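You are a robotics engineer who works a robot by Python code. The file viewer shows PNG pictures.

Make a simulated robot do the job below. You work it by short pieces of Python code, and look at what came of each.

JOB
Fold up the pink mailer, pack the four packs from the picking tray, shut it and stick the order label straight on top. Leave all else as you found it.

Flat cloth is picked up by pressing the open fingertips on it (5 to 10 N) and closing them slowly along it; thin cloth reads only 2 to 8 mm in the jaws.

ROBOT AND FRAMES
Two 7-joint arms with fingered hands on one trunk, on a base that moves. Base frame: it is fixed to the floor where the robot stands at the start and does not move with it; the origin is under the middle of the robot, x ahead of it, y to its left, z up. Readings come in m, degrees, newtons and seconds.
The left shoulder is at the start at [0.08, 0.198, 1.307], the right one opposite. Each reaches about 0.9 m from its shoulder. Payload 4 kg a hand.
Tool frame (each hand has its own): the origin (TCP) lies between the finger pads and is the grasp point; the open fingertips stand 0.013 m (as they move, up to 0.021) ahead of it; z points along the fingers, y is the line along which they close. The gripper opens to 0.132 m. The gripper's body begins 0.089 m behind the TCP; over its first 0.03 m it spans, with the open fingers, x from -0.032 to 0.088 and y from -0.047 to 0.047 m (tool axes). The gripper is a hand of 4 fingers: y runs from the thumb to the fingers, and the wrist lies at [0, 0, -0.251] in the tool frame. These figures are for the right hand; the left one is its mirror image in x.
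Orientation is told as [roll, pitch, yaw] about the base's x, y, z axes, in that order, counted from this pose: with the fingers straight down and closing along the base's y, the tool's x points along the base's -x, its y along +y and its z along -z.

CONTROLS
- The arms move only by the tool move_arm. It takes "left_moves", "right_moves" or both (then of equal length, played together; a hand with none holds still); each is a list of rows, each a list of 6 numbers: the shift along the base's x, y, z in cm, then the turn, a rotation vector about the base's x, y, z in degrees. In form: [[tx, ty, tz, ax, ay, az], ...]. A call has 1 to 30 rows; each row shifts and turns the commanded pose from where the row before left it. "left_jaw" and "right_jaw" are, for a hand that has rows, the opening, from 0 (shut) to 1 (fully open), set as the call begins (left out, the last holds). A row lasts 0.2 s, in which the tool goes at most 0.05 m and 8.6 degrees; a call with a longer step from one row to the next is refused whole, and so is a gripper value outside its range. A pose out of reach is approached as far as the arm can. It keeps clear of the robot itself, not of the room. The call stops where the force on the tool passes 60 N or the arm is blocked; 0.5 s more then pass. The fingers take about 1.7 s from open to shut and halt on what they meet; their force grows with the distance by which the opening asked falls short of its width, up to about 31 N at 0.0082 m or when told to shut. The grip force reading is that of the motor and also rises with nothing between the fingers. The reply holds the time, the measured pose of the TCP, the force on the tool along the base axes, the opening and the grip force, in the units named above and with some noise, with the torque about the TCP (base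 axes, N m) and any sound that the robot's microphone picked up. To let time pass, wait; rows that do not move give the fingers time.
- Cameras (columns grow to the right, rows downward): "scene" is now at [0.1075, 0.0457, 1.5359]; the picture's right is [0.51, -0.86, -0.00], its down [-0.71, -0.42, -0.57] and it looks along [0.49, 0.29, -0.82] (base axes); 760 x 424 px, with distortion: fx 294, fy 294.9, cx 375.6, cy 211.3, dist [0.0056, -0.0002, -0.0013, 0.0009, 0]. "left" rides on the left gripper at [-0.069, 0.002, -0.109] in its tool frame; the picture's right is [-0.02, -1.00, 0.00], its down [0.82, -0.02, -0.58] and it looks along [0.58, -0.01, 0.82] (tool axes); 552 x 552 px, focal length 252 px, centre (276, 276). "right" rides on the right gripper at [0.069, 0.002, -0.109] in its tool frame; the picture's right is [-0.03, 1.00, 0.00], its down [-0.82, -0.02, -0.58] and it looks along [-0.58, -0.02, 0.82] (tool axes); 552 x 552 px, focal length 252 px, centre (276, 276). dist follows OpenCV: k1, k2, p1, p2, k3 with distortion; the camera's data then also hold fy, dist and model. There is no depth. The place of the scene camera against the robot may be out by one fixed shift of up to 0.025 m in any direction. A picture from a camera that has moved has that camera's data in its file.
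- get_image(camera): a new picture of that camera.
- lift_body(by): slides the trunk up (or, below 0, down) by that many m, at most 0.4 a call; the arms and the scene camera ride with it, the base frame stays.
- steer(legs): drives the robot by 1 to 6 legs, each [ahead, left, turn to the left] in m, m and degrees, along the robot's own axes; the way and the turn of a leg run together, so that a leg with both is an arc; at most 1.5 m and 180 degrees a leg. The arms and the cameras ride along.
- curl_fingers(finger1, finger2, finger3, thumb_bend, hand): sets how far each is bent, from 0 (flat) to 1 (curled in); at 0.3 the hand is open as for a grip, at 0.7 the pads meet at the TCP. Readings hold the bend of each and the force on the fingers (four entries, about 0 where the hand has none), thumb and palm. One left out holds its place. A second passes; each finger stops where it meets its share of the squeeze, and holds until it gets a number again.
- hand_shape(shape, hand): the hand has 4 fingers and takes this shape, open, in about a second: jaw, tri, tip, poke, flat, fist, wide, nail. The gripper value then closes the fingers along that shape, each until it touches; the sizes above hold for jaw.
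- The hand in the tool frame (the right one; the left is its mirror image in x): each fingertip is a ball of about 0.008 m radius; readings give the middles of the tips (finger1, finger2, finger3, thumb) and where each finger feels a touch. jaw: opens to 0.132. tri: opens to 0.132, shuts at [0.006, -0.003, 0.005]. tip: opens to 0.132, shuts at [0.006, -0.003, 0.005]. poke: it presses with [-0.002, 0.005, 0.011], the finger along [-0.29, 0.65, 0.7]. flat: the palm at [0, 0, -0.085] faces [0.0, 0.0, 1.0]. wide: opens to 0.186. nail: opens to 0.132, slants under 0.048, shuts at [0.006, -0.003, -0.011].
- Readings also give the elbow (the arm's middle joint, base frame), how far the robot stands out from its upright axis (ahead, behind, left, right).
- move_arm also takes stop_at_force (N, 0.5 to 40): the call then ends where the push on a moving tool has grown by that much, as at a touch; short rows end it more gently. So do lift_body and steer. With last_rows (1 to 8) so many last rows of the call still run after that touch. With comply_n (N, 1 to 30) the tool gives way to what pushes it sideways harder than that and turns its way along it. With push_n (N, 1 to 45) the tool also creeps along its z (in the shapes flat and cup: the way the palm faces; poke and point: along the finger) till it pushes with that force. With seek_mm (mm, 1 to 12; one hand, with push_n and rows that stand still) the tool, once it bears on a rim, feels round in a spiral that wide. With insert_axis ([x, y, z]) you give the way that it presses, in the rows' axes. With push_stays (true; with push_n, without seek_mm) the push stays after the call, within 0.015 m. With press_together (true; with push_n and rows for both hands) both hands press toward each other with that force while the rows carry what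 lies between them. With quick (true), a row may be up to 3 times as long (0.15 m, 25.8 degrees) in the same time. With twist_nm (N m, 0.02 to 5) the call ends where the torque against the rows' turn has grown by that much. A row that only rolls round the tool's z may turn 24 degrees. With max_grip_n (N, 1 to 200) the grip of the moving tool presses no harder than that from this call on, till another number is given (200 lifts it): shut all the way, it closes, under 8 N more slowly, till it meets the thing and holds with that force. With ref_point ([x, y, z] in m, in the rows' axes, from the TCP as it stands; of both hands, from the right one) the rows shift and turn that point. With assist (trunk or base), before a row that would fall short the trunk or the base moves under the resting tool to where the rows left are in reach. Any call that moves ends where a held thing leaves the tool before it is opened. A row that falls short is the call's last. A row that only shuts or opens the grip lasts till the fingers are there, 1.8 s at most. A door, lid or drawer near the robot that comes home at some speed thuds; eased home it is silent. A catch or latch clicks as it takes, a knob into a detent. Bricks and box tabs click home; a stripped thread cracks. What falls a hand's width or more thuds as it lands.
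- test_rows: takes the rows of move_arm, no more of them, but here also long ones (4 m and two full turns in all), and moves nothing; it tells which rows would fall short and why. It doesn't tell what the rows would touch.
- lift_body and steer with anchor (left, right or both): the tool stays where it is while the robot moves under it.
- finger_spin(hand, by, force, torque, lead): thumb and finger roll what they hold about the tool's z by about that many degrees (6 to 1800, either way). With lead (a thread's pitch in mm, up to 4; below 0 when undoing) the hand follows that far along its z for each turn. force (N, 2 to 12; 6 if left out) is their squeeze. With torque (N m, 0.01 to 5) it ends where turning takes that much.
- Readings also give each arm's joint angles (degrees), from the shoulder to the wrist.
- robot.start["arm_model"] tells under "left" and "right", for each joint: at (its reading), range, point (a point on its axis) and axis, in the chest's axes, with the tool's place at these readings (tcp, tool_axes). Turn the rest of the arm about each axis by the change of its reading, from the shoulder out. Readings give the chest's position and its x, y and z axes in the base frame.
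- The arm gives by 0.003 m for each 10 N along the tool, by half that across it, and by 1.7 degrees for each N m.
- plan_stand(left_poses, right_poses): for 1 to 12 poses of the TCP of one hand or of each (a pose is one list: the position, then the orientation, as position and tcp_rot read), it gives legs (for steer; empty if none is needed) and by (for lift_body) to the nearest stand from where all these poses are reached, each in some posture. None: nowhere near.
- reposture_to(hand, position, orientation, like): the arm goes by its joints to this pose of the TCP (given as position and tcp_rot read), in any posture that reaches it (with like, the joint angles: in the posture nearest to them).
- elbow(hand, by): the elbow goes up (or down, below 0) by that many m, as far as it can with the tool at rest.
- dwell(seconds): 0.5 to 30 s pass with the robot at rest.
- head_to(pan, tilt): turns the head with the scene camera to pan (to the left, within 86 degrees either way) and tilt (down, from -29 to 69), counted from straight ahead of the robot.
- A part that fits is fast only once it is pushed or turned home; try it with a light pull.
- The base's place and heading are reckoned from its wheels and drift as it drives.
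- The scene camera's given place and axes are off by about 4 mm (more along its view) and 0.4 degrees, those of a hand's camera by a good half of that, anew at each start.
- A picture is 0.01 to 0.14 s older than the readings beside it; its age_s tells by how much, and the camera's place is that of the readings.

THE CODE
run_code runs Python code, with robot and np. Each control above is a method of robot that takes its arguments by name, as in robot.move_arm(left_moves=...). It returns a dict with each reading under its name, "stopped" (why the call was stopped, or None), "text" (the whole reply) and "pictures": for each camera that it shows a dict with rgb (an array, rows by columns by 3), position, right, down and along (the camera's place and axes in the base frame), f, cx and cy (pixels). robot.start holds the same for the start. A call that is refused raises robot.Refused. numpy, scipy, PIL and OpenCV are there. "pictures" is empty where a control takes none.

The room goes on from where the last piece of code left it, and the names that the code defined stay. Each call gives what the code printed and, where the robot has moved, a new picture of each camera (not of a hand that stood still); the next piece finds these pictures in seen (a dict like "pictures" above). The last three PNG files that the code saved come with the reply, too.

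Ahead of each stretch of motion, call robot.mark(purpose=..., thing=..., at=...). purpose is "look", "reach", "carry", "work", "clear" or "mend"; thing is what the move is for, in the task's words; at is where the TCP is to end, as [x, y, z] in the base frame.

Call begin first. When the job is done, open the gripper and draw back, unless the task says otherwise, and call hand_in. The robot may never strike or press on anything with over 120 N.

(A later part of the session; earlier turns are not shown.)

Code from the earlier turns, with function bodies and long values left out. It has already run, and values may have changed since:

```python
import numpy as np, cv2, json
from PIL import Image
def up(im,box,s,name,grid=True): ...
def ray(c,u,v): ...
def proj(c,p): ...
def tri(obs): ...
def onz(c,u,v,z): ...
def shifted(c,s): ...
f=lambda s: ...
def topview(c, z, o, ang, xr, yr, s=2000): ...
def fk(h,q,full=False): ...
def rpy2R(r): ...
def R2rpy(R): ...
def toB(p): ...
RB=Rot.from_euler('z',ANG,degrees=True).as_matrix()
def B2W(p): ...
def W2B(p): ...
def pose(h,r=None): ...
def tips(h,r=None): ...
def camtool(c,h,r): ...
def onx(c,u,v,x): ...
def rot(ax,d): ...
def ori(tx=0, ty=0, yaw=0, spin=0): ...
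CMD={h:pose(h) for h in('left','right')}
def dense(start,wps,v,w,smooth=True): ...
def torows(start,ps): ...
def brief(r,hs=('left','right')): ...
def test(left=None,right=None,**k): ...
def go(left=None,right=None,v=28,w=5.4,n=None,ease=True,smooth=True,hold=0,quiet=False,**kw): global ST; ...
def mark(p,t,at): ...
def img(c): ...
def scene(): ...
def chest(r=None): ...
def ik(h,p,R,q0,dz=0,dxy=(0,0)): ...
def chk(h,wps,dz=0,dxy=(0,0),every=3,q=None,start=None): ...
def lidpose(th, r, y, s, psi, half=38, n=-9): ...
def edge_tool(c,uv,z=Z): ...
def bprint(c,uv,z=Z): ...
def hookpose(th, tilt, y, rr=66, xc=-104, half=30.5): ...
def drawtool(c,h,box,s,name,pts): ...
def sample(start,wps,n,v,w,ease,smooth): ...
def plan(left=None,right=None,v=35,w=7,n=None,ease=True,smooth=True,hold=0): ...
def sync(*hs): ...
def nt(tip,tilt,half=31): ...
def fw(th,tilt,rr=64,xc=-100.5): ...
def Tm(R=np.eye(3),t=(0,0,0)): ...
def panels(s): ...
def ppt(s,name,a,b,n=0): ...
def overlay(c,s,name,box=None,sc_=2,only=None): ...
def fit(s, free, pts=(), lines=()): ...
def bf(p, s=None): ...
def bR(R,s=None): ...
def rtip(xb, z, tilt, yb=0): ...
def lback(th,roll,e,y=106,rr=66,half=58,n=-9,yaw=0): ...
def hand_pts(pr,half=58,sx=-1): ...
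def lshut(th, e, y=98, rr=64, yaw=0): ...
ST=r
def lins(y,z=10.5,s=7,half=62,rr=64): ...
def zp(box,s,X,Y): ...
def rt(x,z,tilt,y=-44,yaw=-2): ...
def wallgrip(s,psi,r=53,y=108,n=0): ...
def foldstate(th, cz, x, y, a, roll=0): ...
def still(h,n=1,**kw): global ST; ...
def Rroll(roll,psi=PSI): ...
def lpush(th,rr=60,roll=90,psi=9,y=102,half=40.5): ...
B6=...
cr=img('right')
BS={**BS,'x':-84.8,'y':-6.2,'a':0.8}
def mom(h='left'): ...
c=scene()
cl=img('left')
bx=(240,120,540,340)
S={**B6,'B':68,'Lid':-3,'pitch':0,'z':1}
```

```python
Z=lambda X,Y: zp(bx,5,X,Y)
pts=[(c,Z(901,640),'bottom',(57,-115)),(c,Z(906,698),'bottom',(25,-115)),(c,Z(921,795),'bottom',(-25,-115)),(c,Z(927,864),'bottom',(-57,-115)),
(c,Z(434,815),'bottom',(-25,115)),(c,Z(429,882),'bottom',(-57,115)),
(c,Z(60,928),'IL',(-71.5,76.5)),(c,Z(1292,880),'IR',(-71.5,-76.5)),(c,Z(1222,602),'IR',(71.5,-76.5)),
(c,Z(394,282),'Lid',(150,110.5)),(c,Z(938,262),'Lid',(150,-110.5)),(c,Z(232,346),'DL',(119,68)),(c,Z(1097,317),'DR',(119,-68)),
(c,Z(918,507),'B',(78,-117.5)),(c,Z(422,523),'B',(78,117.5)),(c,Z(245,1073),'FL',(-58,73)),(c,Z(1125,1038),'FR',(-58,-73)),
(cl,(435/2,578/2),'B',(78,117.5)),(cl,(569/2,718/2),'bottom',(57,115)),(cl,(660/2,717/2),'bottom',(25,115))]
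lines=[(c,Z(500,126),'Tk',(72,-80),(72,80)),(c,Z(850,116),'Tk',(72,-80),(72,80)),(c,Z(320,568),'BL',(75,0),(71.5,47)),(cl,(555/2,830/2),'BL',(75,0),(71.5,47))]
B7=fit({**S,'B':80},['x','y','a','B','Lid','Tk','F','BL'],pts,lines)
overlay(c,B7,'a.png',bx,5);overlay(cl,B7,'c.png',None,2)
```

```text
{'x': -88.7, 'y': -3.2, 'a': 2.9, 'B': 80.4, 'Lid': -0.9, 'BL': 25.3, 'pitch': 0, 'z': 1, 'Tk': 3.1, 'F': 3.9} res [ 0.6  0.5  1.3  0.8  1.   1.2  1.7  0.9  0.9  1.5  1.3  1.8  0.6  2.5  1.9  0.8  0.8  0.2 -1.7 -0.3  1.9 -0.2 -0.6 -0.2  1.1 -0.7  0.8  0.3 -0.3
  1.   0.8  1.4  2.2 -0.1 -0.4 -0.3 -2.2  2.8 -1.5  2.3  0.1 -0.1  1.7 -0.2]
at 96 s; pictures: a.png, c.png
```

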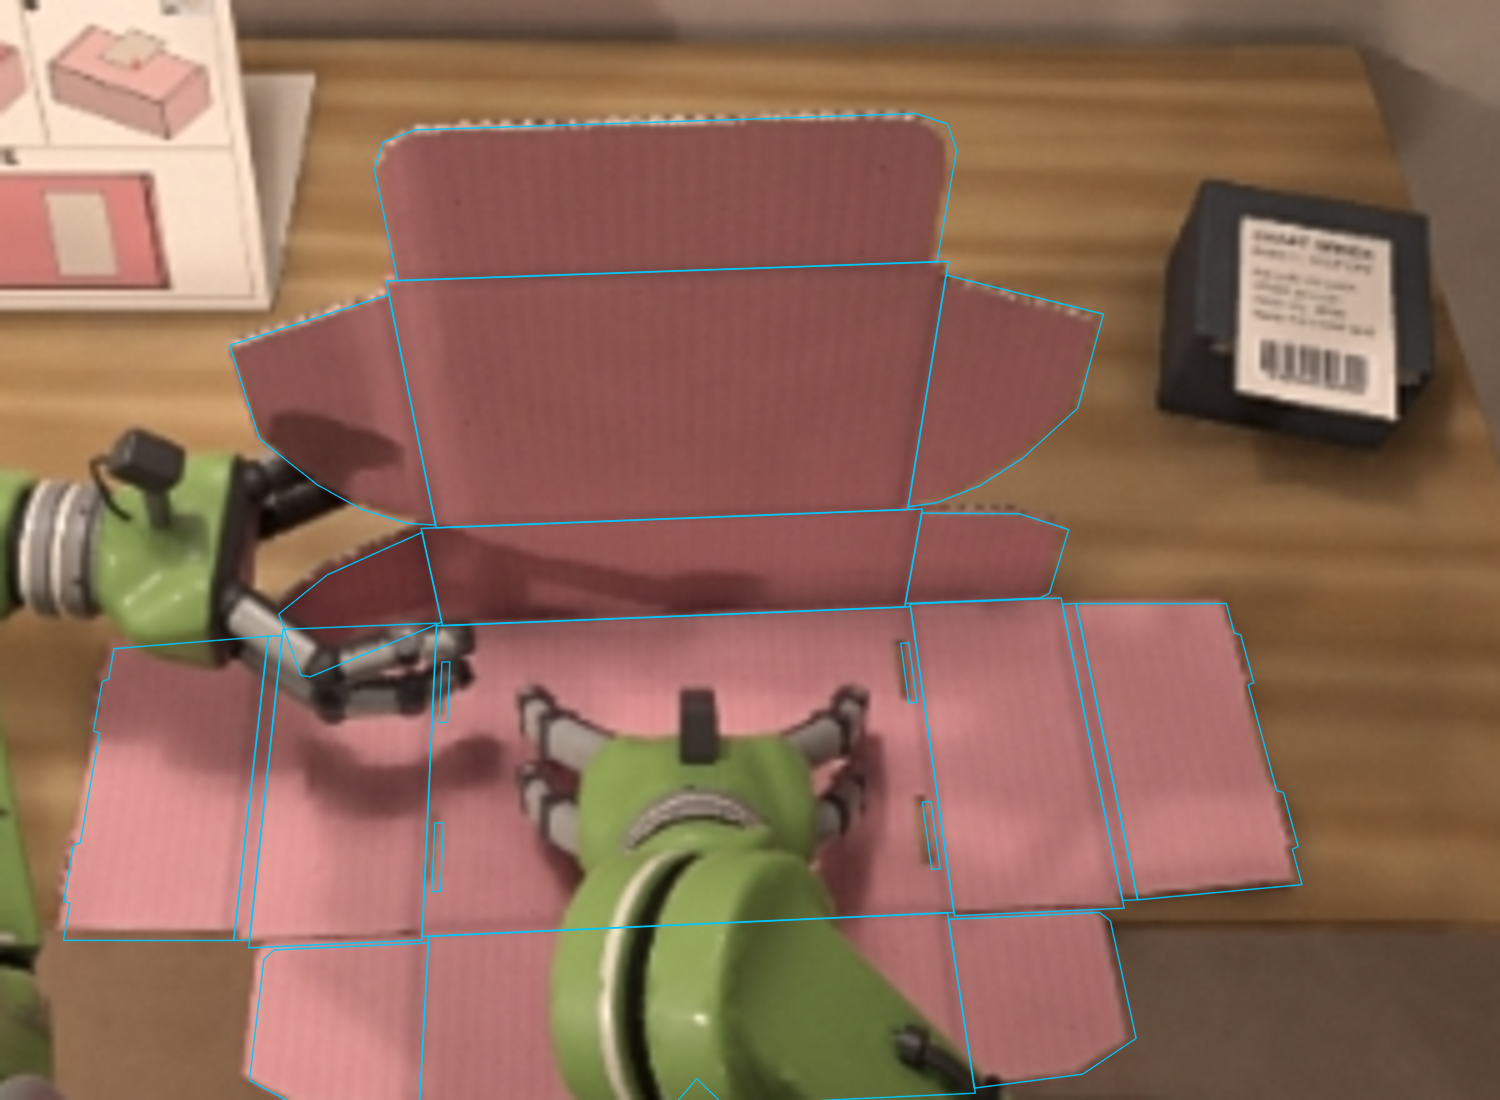

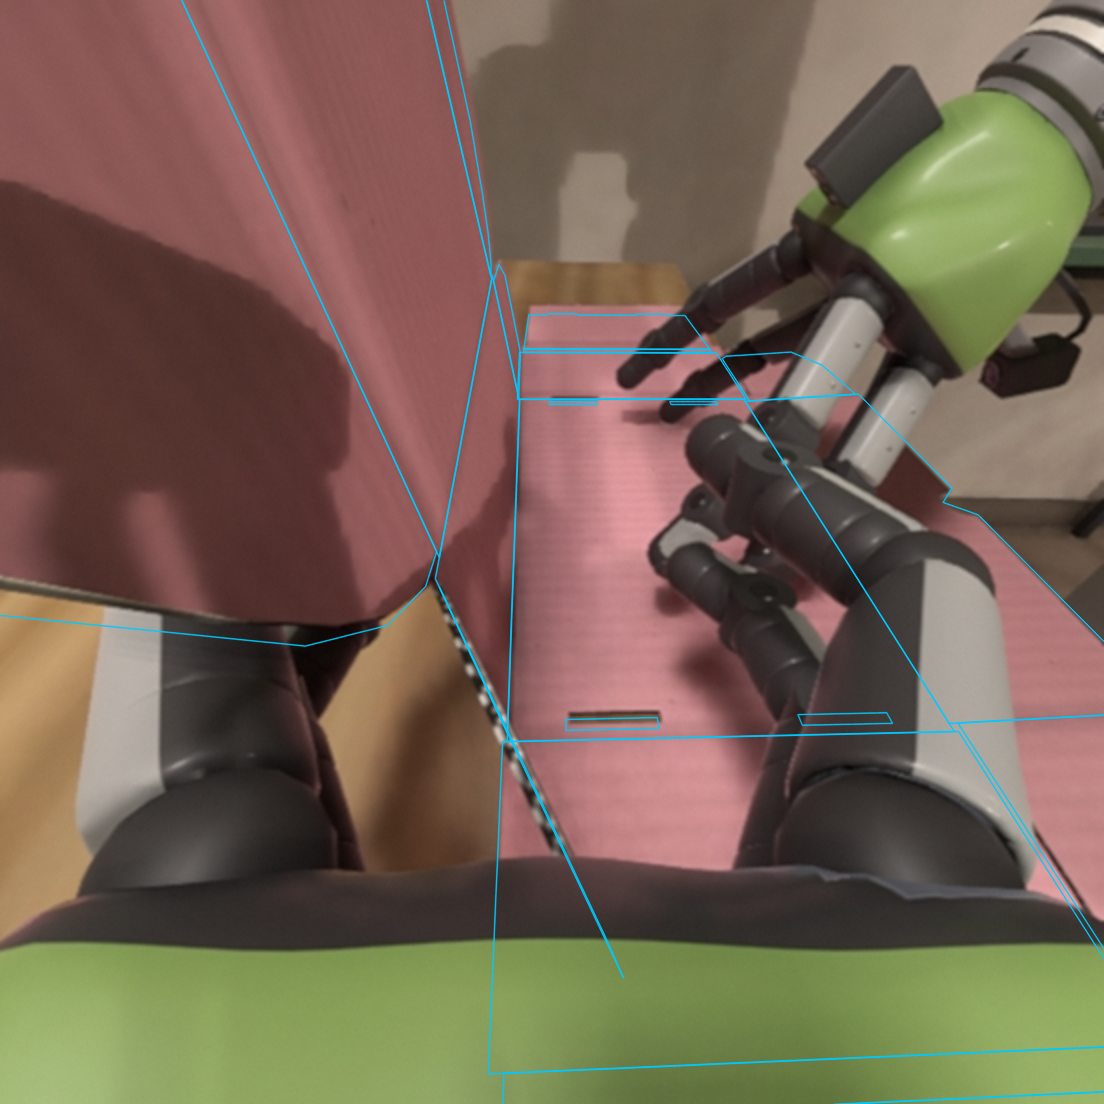

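```python
for s in (1,4):
    r=robot.dwell(seconds=s);ST=r;print(r['time_s'],r['left_finger forces'],RB.T@np.array(r['left_wrist_force']),r['left_touch'],r['left_fingertips'][0])
```

```text
97.1 [1.3, 0.1, 0.1, 0.0, 0.0, 0.0] [ 1.8572 -0.7489 -0.5   ] [[-0.0196, 0.0336, 0.0044], None, None, None] [-0.0186, 0.0394, 0.0044]
101.1 [1.0, 0.0, 0.1, 0.0, 0.0, 0.1] [0.6034 0.2144 0.4   ] [[-0.0206, 0.033, 0.0057], None, None, None] [-0.0186, 0.0394, 0.0044]
at 101 s; pictures: scene
```

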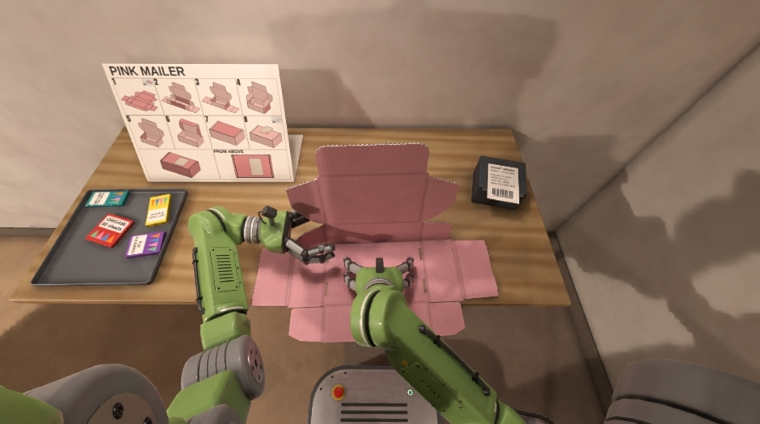

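```python
BS={**B7}
Rl=bR(Rroll(90,9))
def lf3(pb,R=None,half=39.6):
    R=Rl if R is None else R
    return bf(pb)-R@np.array([18.2,-half,5]),R
mark('mend','left back ear of the mailer',lf3((115,161,32))[0])
print(lf3((115,161,32))[0]); 
r=go(left=[lf3((46,132,46)),lf3((72,158,36)),lf3((115,161,32))],v=18,hold=4)
c=scene();cl=img('left')
S={**B7,'B':58,'BL':-30}
overlay(c,S,'a.png',bx,5);overlay(cl,S,'c.png',None,2)
```

```text
[ 57.4507 167.5041  50.7581]
t 104.1 stopped: None
  left p [ 56.9 167.   50.1] z [ 0.06 -0.99 -0.15] y [ 1.    0.06 -0.  ] F [-2.2  0.3  0.7] M [0.03 0.15 0.  ] gap 0.0644 ff [0.8, 0.0, 2.9, 0.0, 0.1, 0.1] q [26.1, 22.9, 16.1, 39.2, 132.1, -143.1, 40.3]
  > left_mean force: [-1.92, -0.62, 0.64]
  > left_touch: [[-0.0236, 0.0378, 0.0049], -, [0.0238, -0.038, 0.0059], -]
  > right_mean force: [-4.82, 0.22, 25.78]
  > right_touch: [[0.0228, 0.0798, 0.0109], -, -, [0.0228, -0.0812, 0.0117]]
  > left joints allow a turn about the tool's z of: [210.0, -150.0]
at 104 s; pictures: scene, left, a.png, c.png
```

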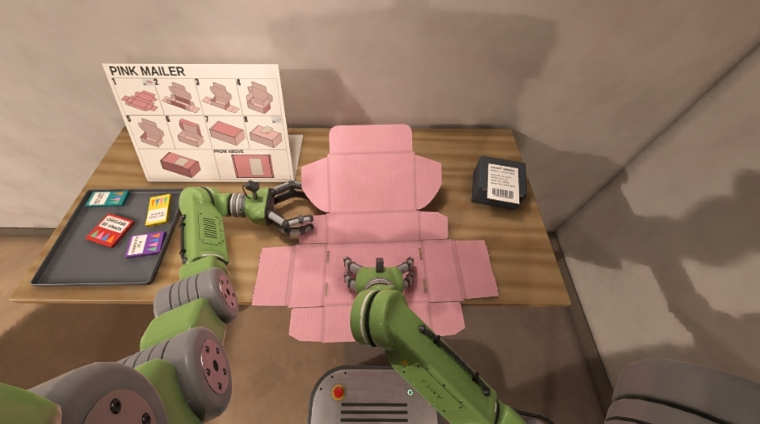

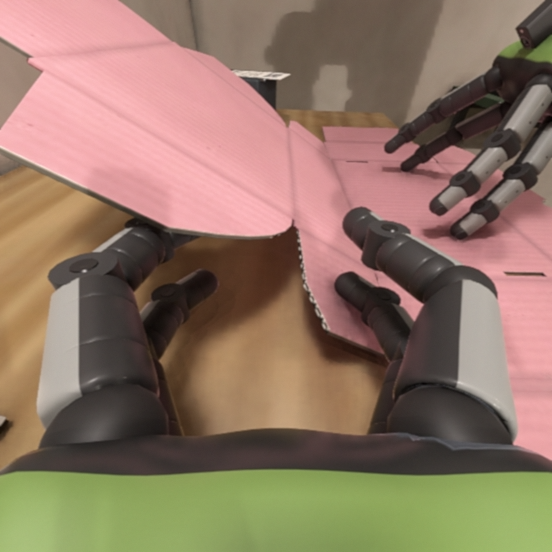

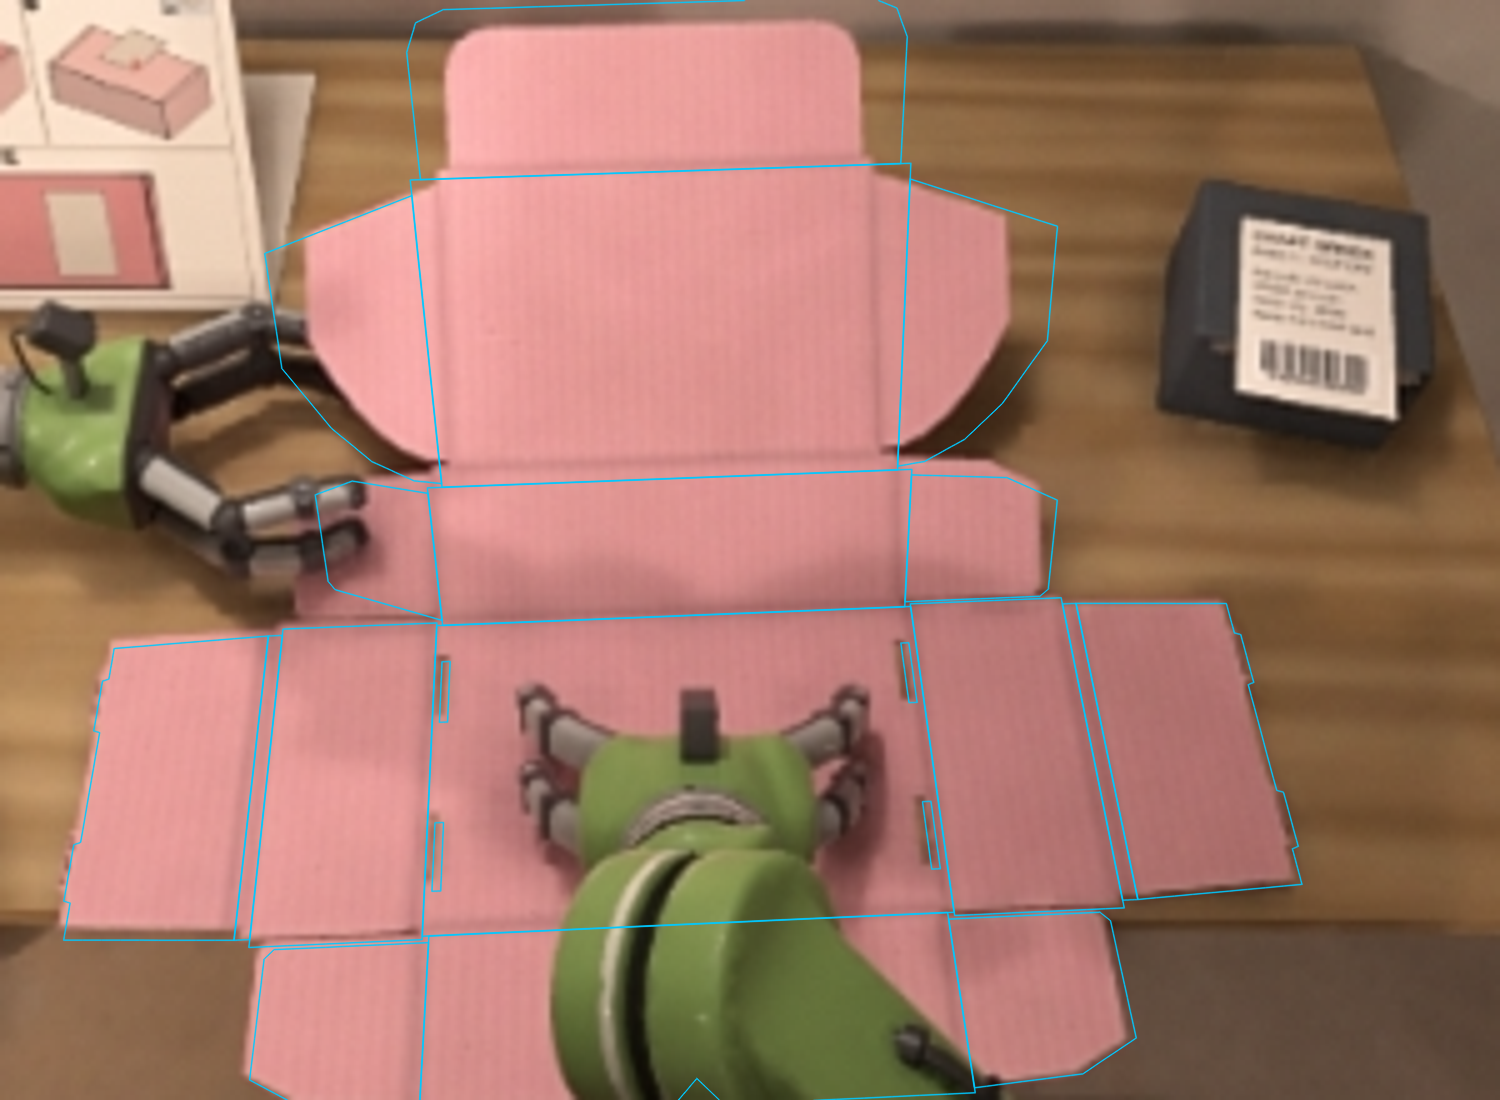

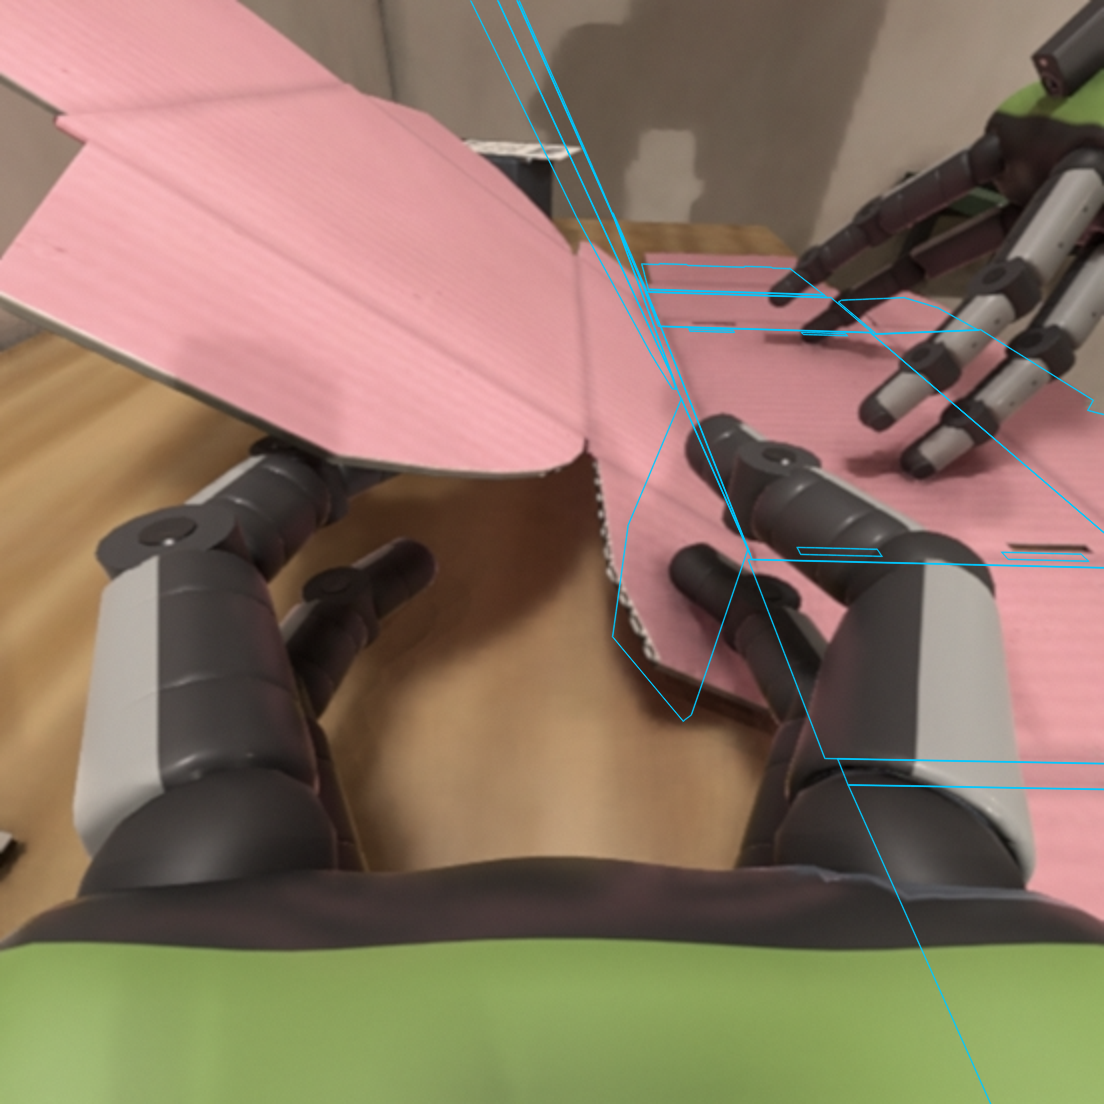

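```python
r=robot.dwell(seconds=5);ST=r;print(r['time_s'],r['left_finger forces'],RB.T@np.array(r['left_wrist_force']))
c=scene();cl=img('left')
pts=[(c,Z(438,176),'Lid',(150,110.5)),(c,Z(872,163),'Lid',(150,-110.5)),(c,Z(305,238),'DL',(119,68)),(c,Z(1003,214),'DR',(119,-68)),
(cl,(594/2,452/2),'B',(78,117.5)),(cl,(652/2,659/2),'BL',(58,73)),(cl,(581/2,243/2),'BR',(71.5,-47)),(c,Z(1040,485),'BR',(58,-73)),(c,Z(296,612),'BL',(5,71))]
B8=fit({**B7,'B':35,'BL':-3},['B','Lid','BL','DL'],pts)
overlay(c,B8,'a.png',bx,5);overlay(cl,B8,'c.png',None,2)
```

```text
109.1 [0.9, 0.0, 3.5, 0.0, 0.0, 0.0] [-2.3771 -0.4468  1.7   ]
{'x': -88.7, 'y': -3.2, 'a': 2.9, 'B': 35.0, 'Lid': -7.1, 'BL': -4.5, 'pitch': 0, 'z': 1, 'Tk': 3.1, 'F': 3.9, 'DL': 5.8} res [ 0.4  0.1 -0.1 -0.2  0.  -0.   0.7  0.6  0.4 -0.9  3.5  6.7 -0.2 -0.2  0.7  0.4  1.4  1.5]
at 109 s; pictures: scene, a.png, c.png
```

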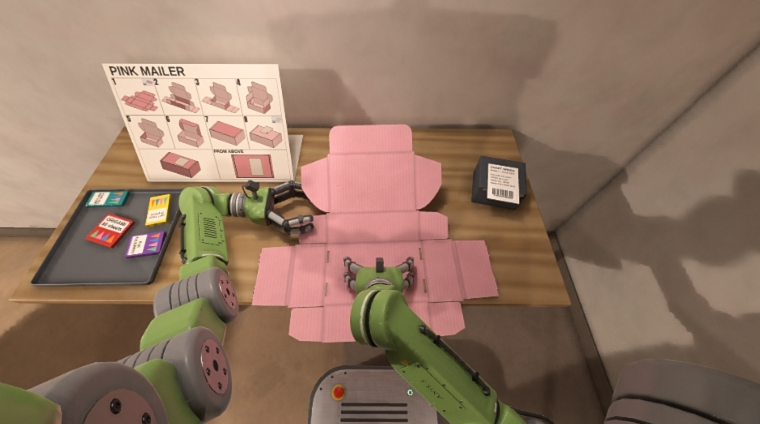

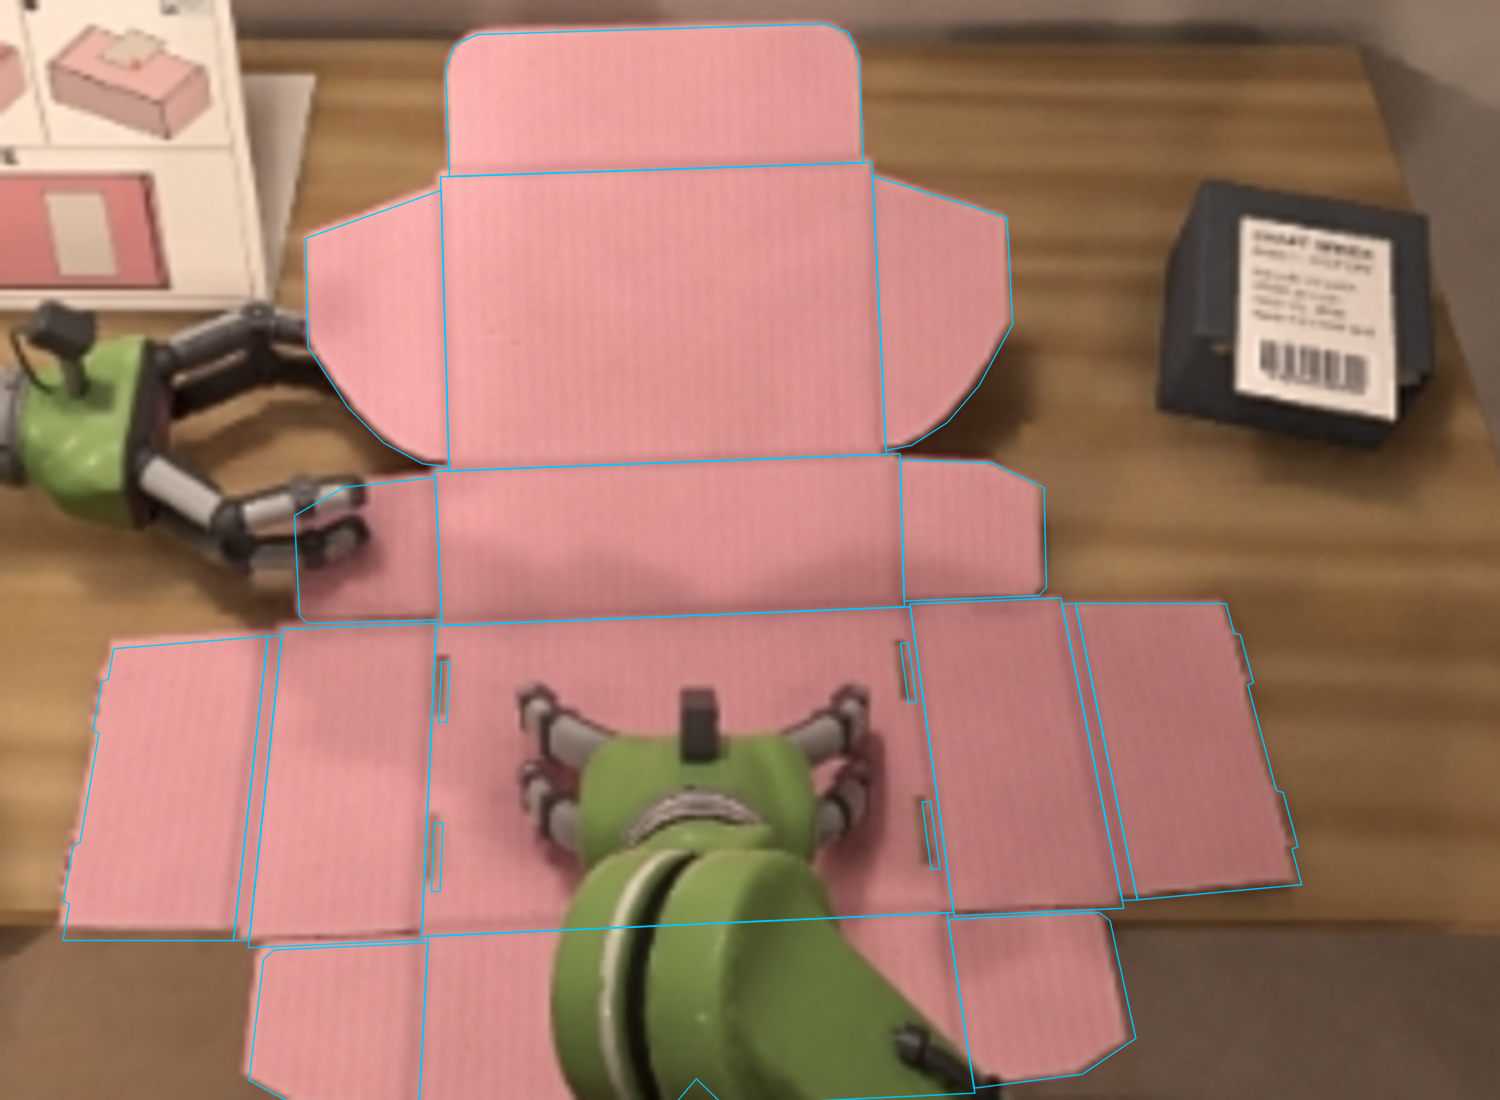

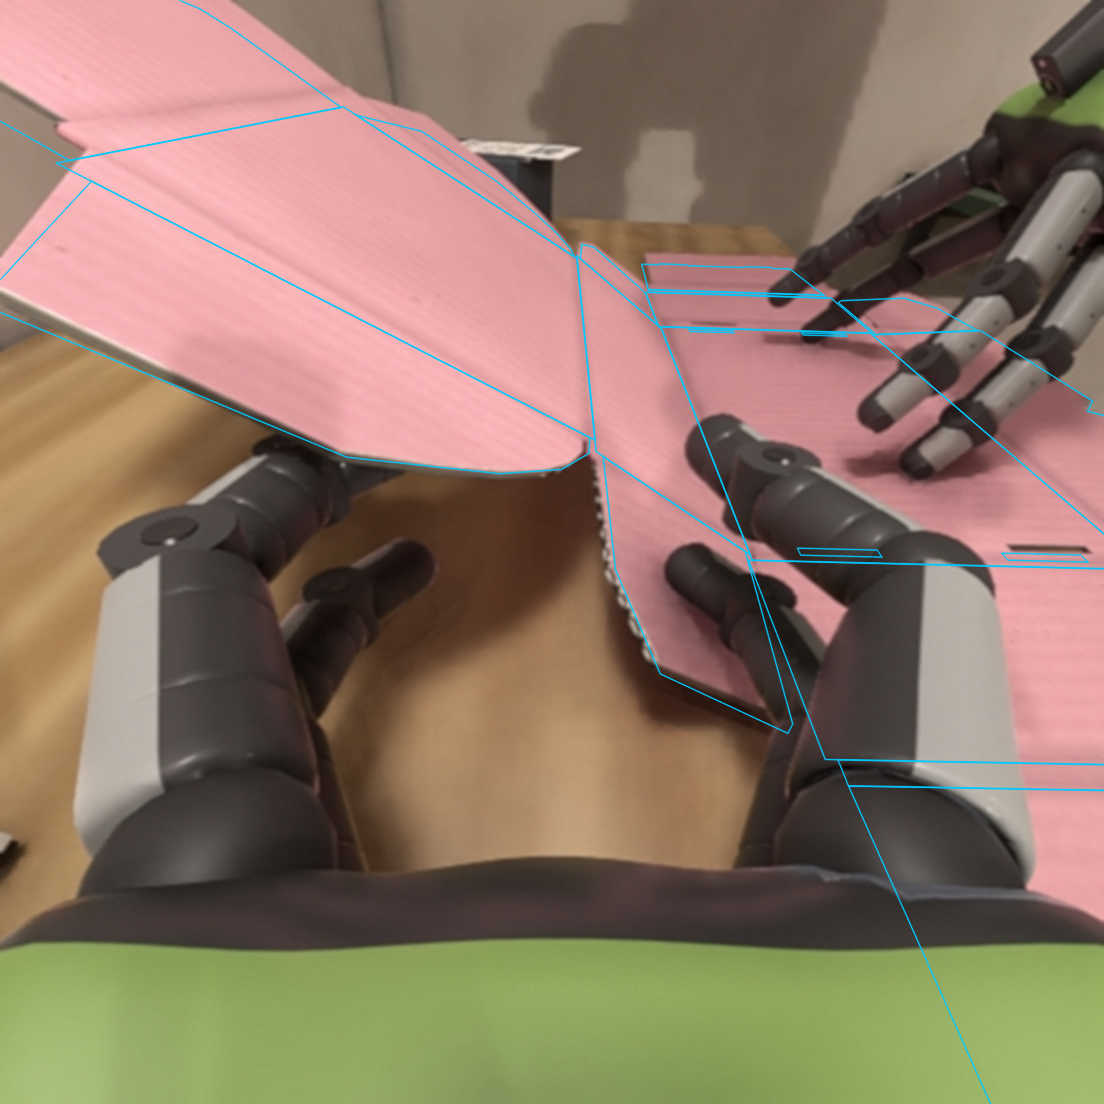

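```python
mark('work','back wall of the mailer',lpush(96,62,y=104)[0])
r=go(left=[lf3((94,142,35)),lf3((76,110,39)),lpush(60,62,y=104),lpush(78,62,y=104),lpush(96,62,y=104)],v=18,hold=2);mom()
c=scene();cl=img('left')
S={**B7,'B':95,'BL':5,'Lid':-3}
overlay(c,S,'a.png',bx,5);overlay(cl,S,'c.png',None,2)
```

```text
t 112.0 stopped: None
  left p [-54.9 103.8  81.7] z [ 0.06 -0.99 -0.15] y [1.   0.06 0.  ] F [ 1.9  0.4 -0.9] M [0.03 0.01 0.04] gap 0.064 ff [0.8, 1.3, 0.0, 0.1, 0.0, 0.0] q [25.0, -13.0, 33.5, 72.7, 141.2, -147.0, 59.1]
  > left_mean force: [1.7, 0.98, -0.21]
  > left_touch: [[-0.0179, 0.0333, 0.0057], [0.0194, 0.0352, 0.0045], -, -]
  > right_mean force: [-3.93, -0.14, 26.05]
  > right_touch: [[0.023, 0.0813, 0.0108], -, -, [0.0231, -0.0817, 0.0107]]
  > left joints allow a turn about the tool's z of: [230.0, -140.0]
tip [  3.8 103.9  62.5] th 94.8 F [ 1.9  0.4 -0.2] M 0.121
at 112 s; pictures: scene, left, a.png, c.png
```

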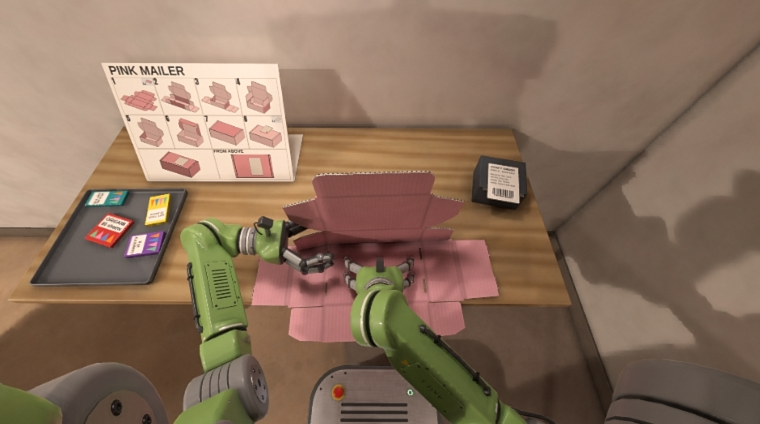

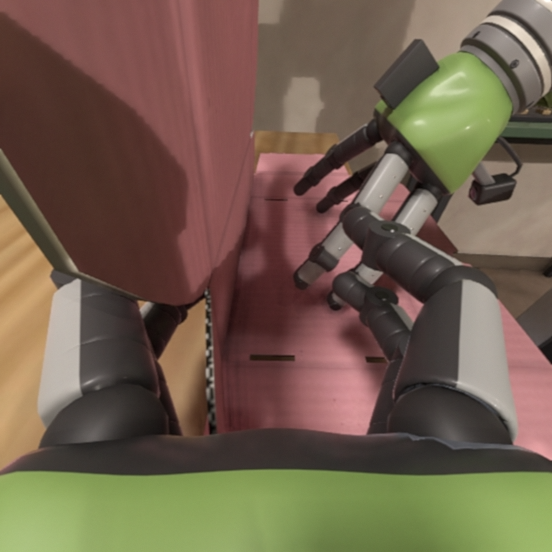

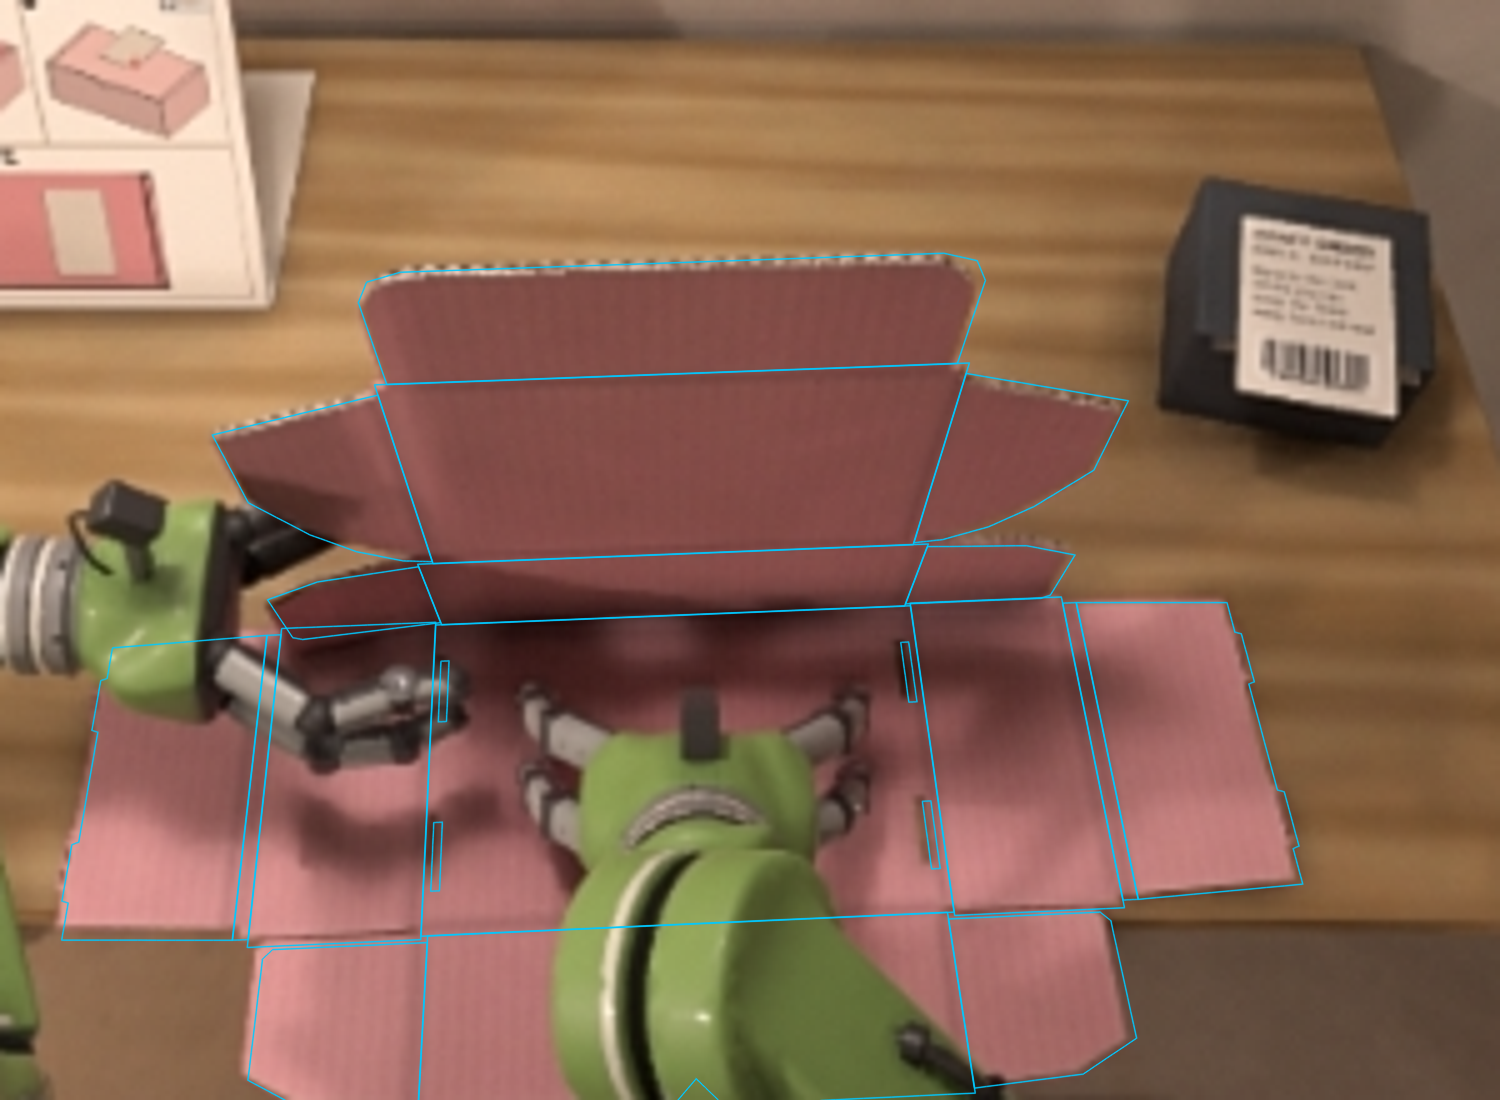

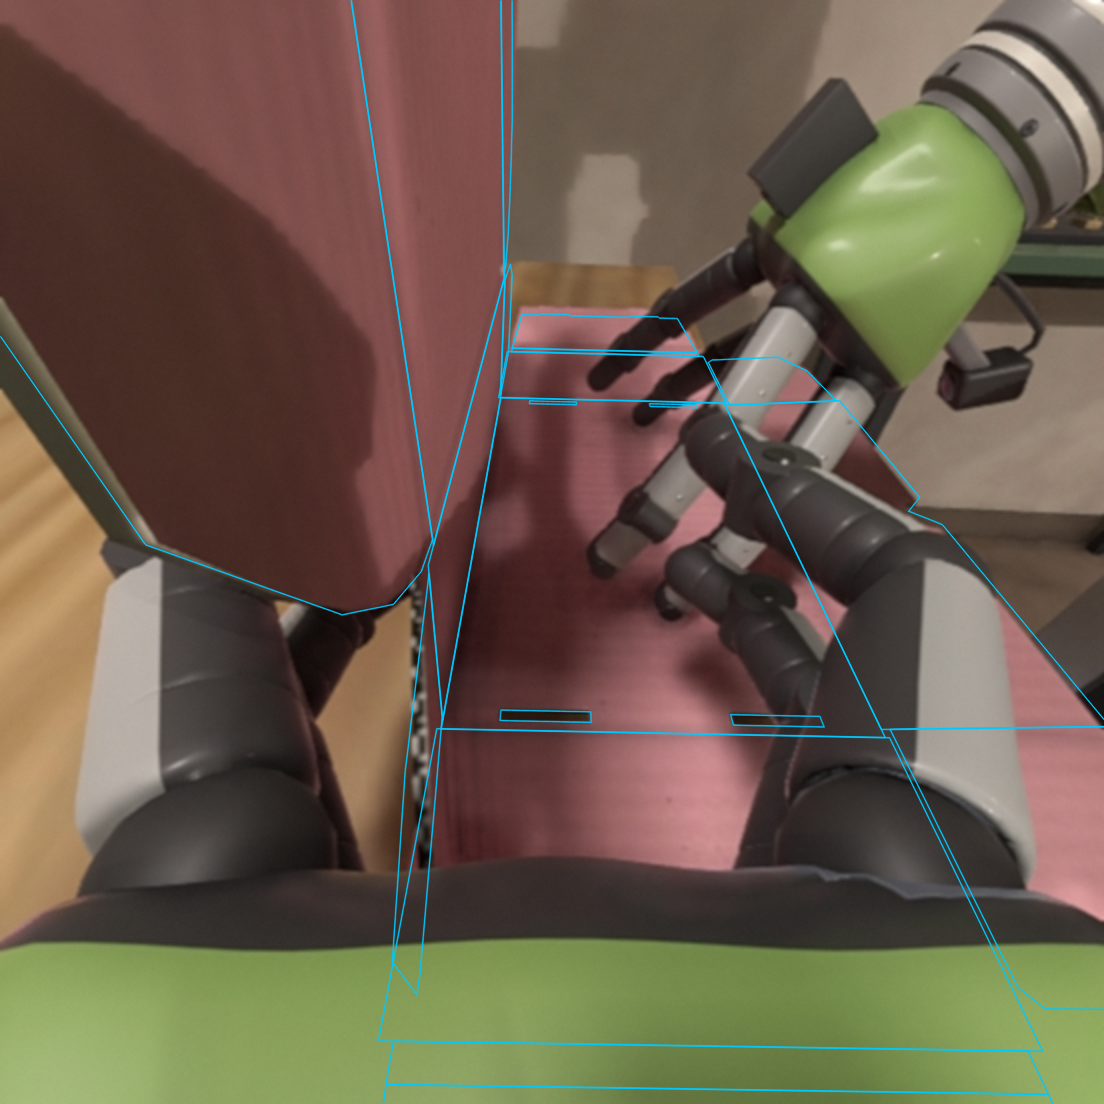

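```python
mark('work','back wall of the mailer',lpush(134,62,y=100)[0])
for th in (110,122,135):
    r=go(left=[lpush(th,62,y=101)],v=7,ease=False);mom()
    if max(r['left_finger forces'])>11: break
c=scene();cl=img('left')
S={**B7,'B':th-3,'BL':5,'Lid':-3}
overlay(c,S,'a.png',bx,5);overlay(cl,S,'c.png',None,2)
```

```text
t 113.1 stopped: None
  left p [-67.2 101.   80.9] z [ 0.06 -0.99 -0.15] y [1.   0.06 0.01] F [6.6 3.3 1.8] M [ 0.02 -0.18  0.1 ] gap 0.0658 ff [0.2, 5.8, 0.0, 0.0, 0.1, 0.0] q [25.7, -16.2, 34.3, 75.3, 141.6, -147.7, 59.1]
  > left_touch: [-, [0.0191, 0.04, 0.0046], -, -]
  > right_touch: [[0.0227, 0.0808, 0.0108], -, -, [0.0231, -0.0811, 0.0108]]
  > left joints allow a turn about the tool's z of: [230.0, -140.0]
tip [ -4.3 101.2  62.9] th 102.1 F [6.6 3.3 1.8] M 0.420
t 114.0 stopped: None
  left p [-78.9 101.1  80. ] z [ 0.06 -0.99 -0.15] y [1.   0.06 0.02] F [6.9 3.7 6.6] M [ 0.08 -0.4   0.14] gap 0.0651 ff [0.0, 9.8, 0.1, 0.1, 0.0, 0.0] q [26.6, -18.4, 34.9, 76.6, 142.9, -149.3, 59.5]
  > left_touch: [-, [0.0211, 0.0377, 0.0059], -, -]
  > right_touch: [[0.0232, 0.0821, 0.0114], -, -, [0.0229, -0.0807, 0.0109]]
  > left joints allow a turn about the tool's z of: [230.0, -140.0]
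tip [-17.8 100.6  60.7] th 114.5 F [6.9 3.7 6.6] M 0.535
t 115.2 stopped: None
  left p [-92.9  99.8  69.7] z [ 0.06 -0.99 -0.15] y [1.   0.06 0.01] F [ 3.4 -0.1  2.9] M [ 0.02 -0.18 -0.01] gap 0.0626 ff [0.1, 4.2, 0.0, 0.0, 0.0, 0.0] q [27.3, -20.4, 34.9, 77.1, 143.9, -151.3, 59.9]
  > left_touch: [-, [0.0222, 0.0312, 0.0054], -, -]
  > right_touch: [[0.0228, 0.0797, 0.0115], -, -, [0.0237, -0.0824, 0.011]]
  > left joints allow a turn about the tool's z of: [240.0, -140.0]
tip [-39.9 101.2  50.3] th 136.5 F [ 3.4 -0.1  2.9] M 0.284
at 115 s; pictures: scene, left, a.png, c.png
```

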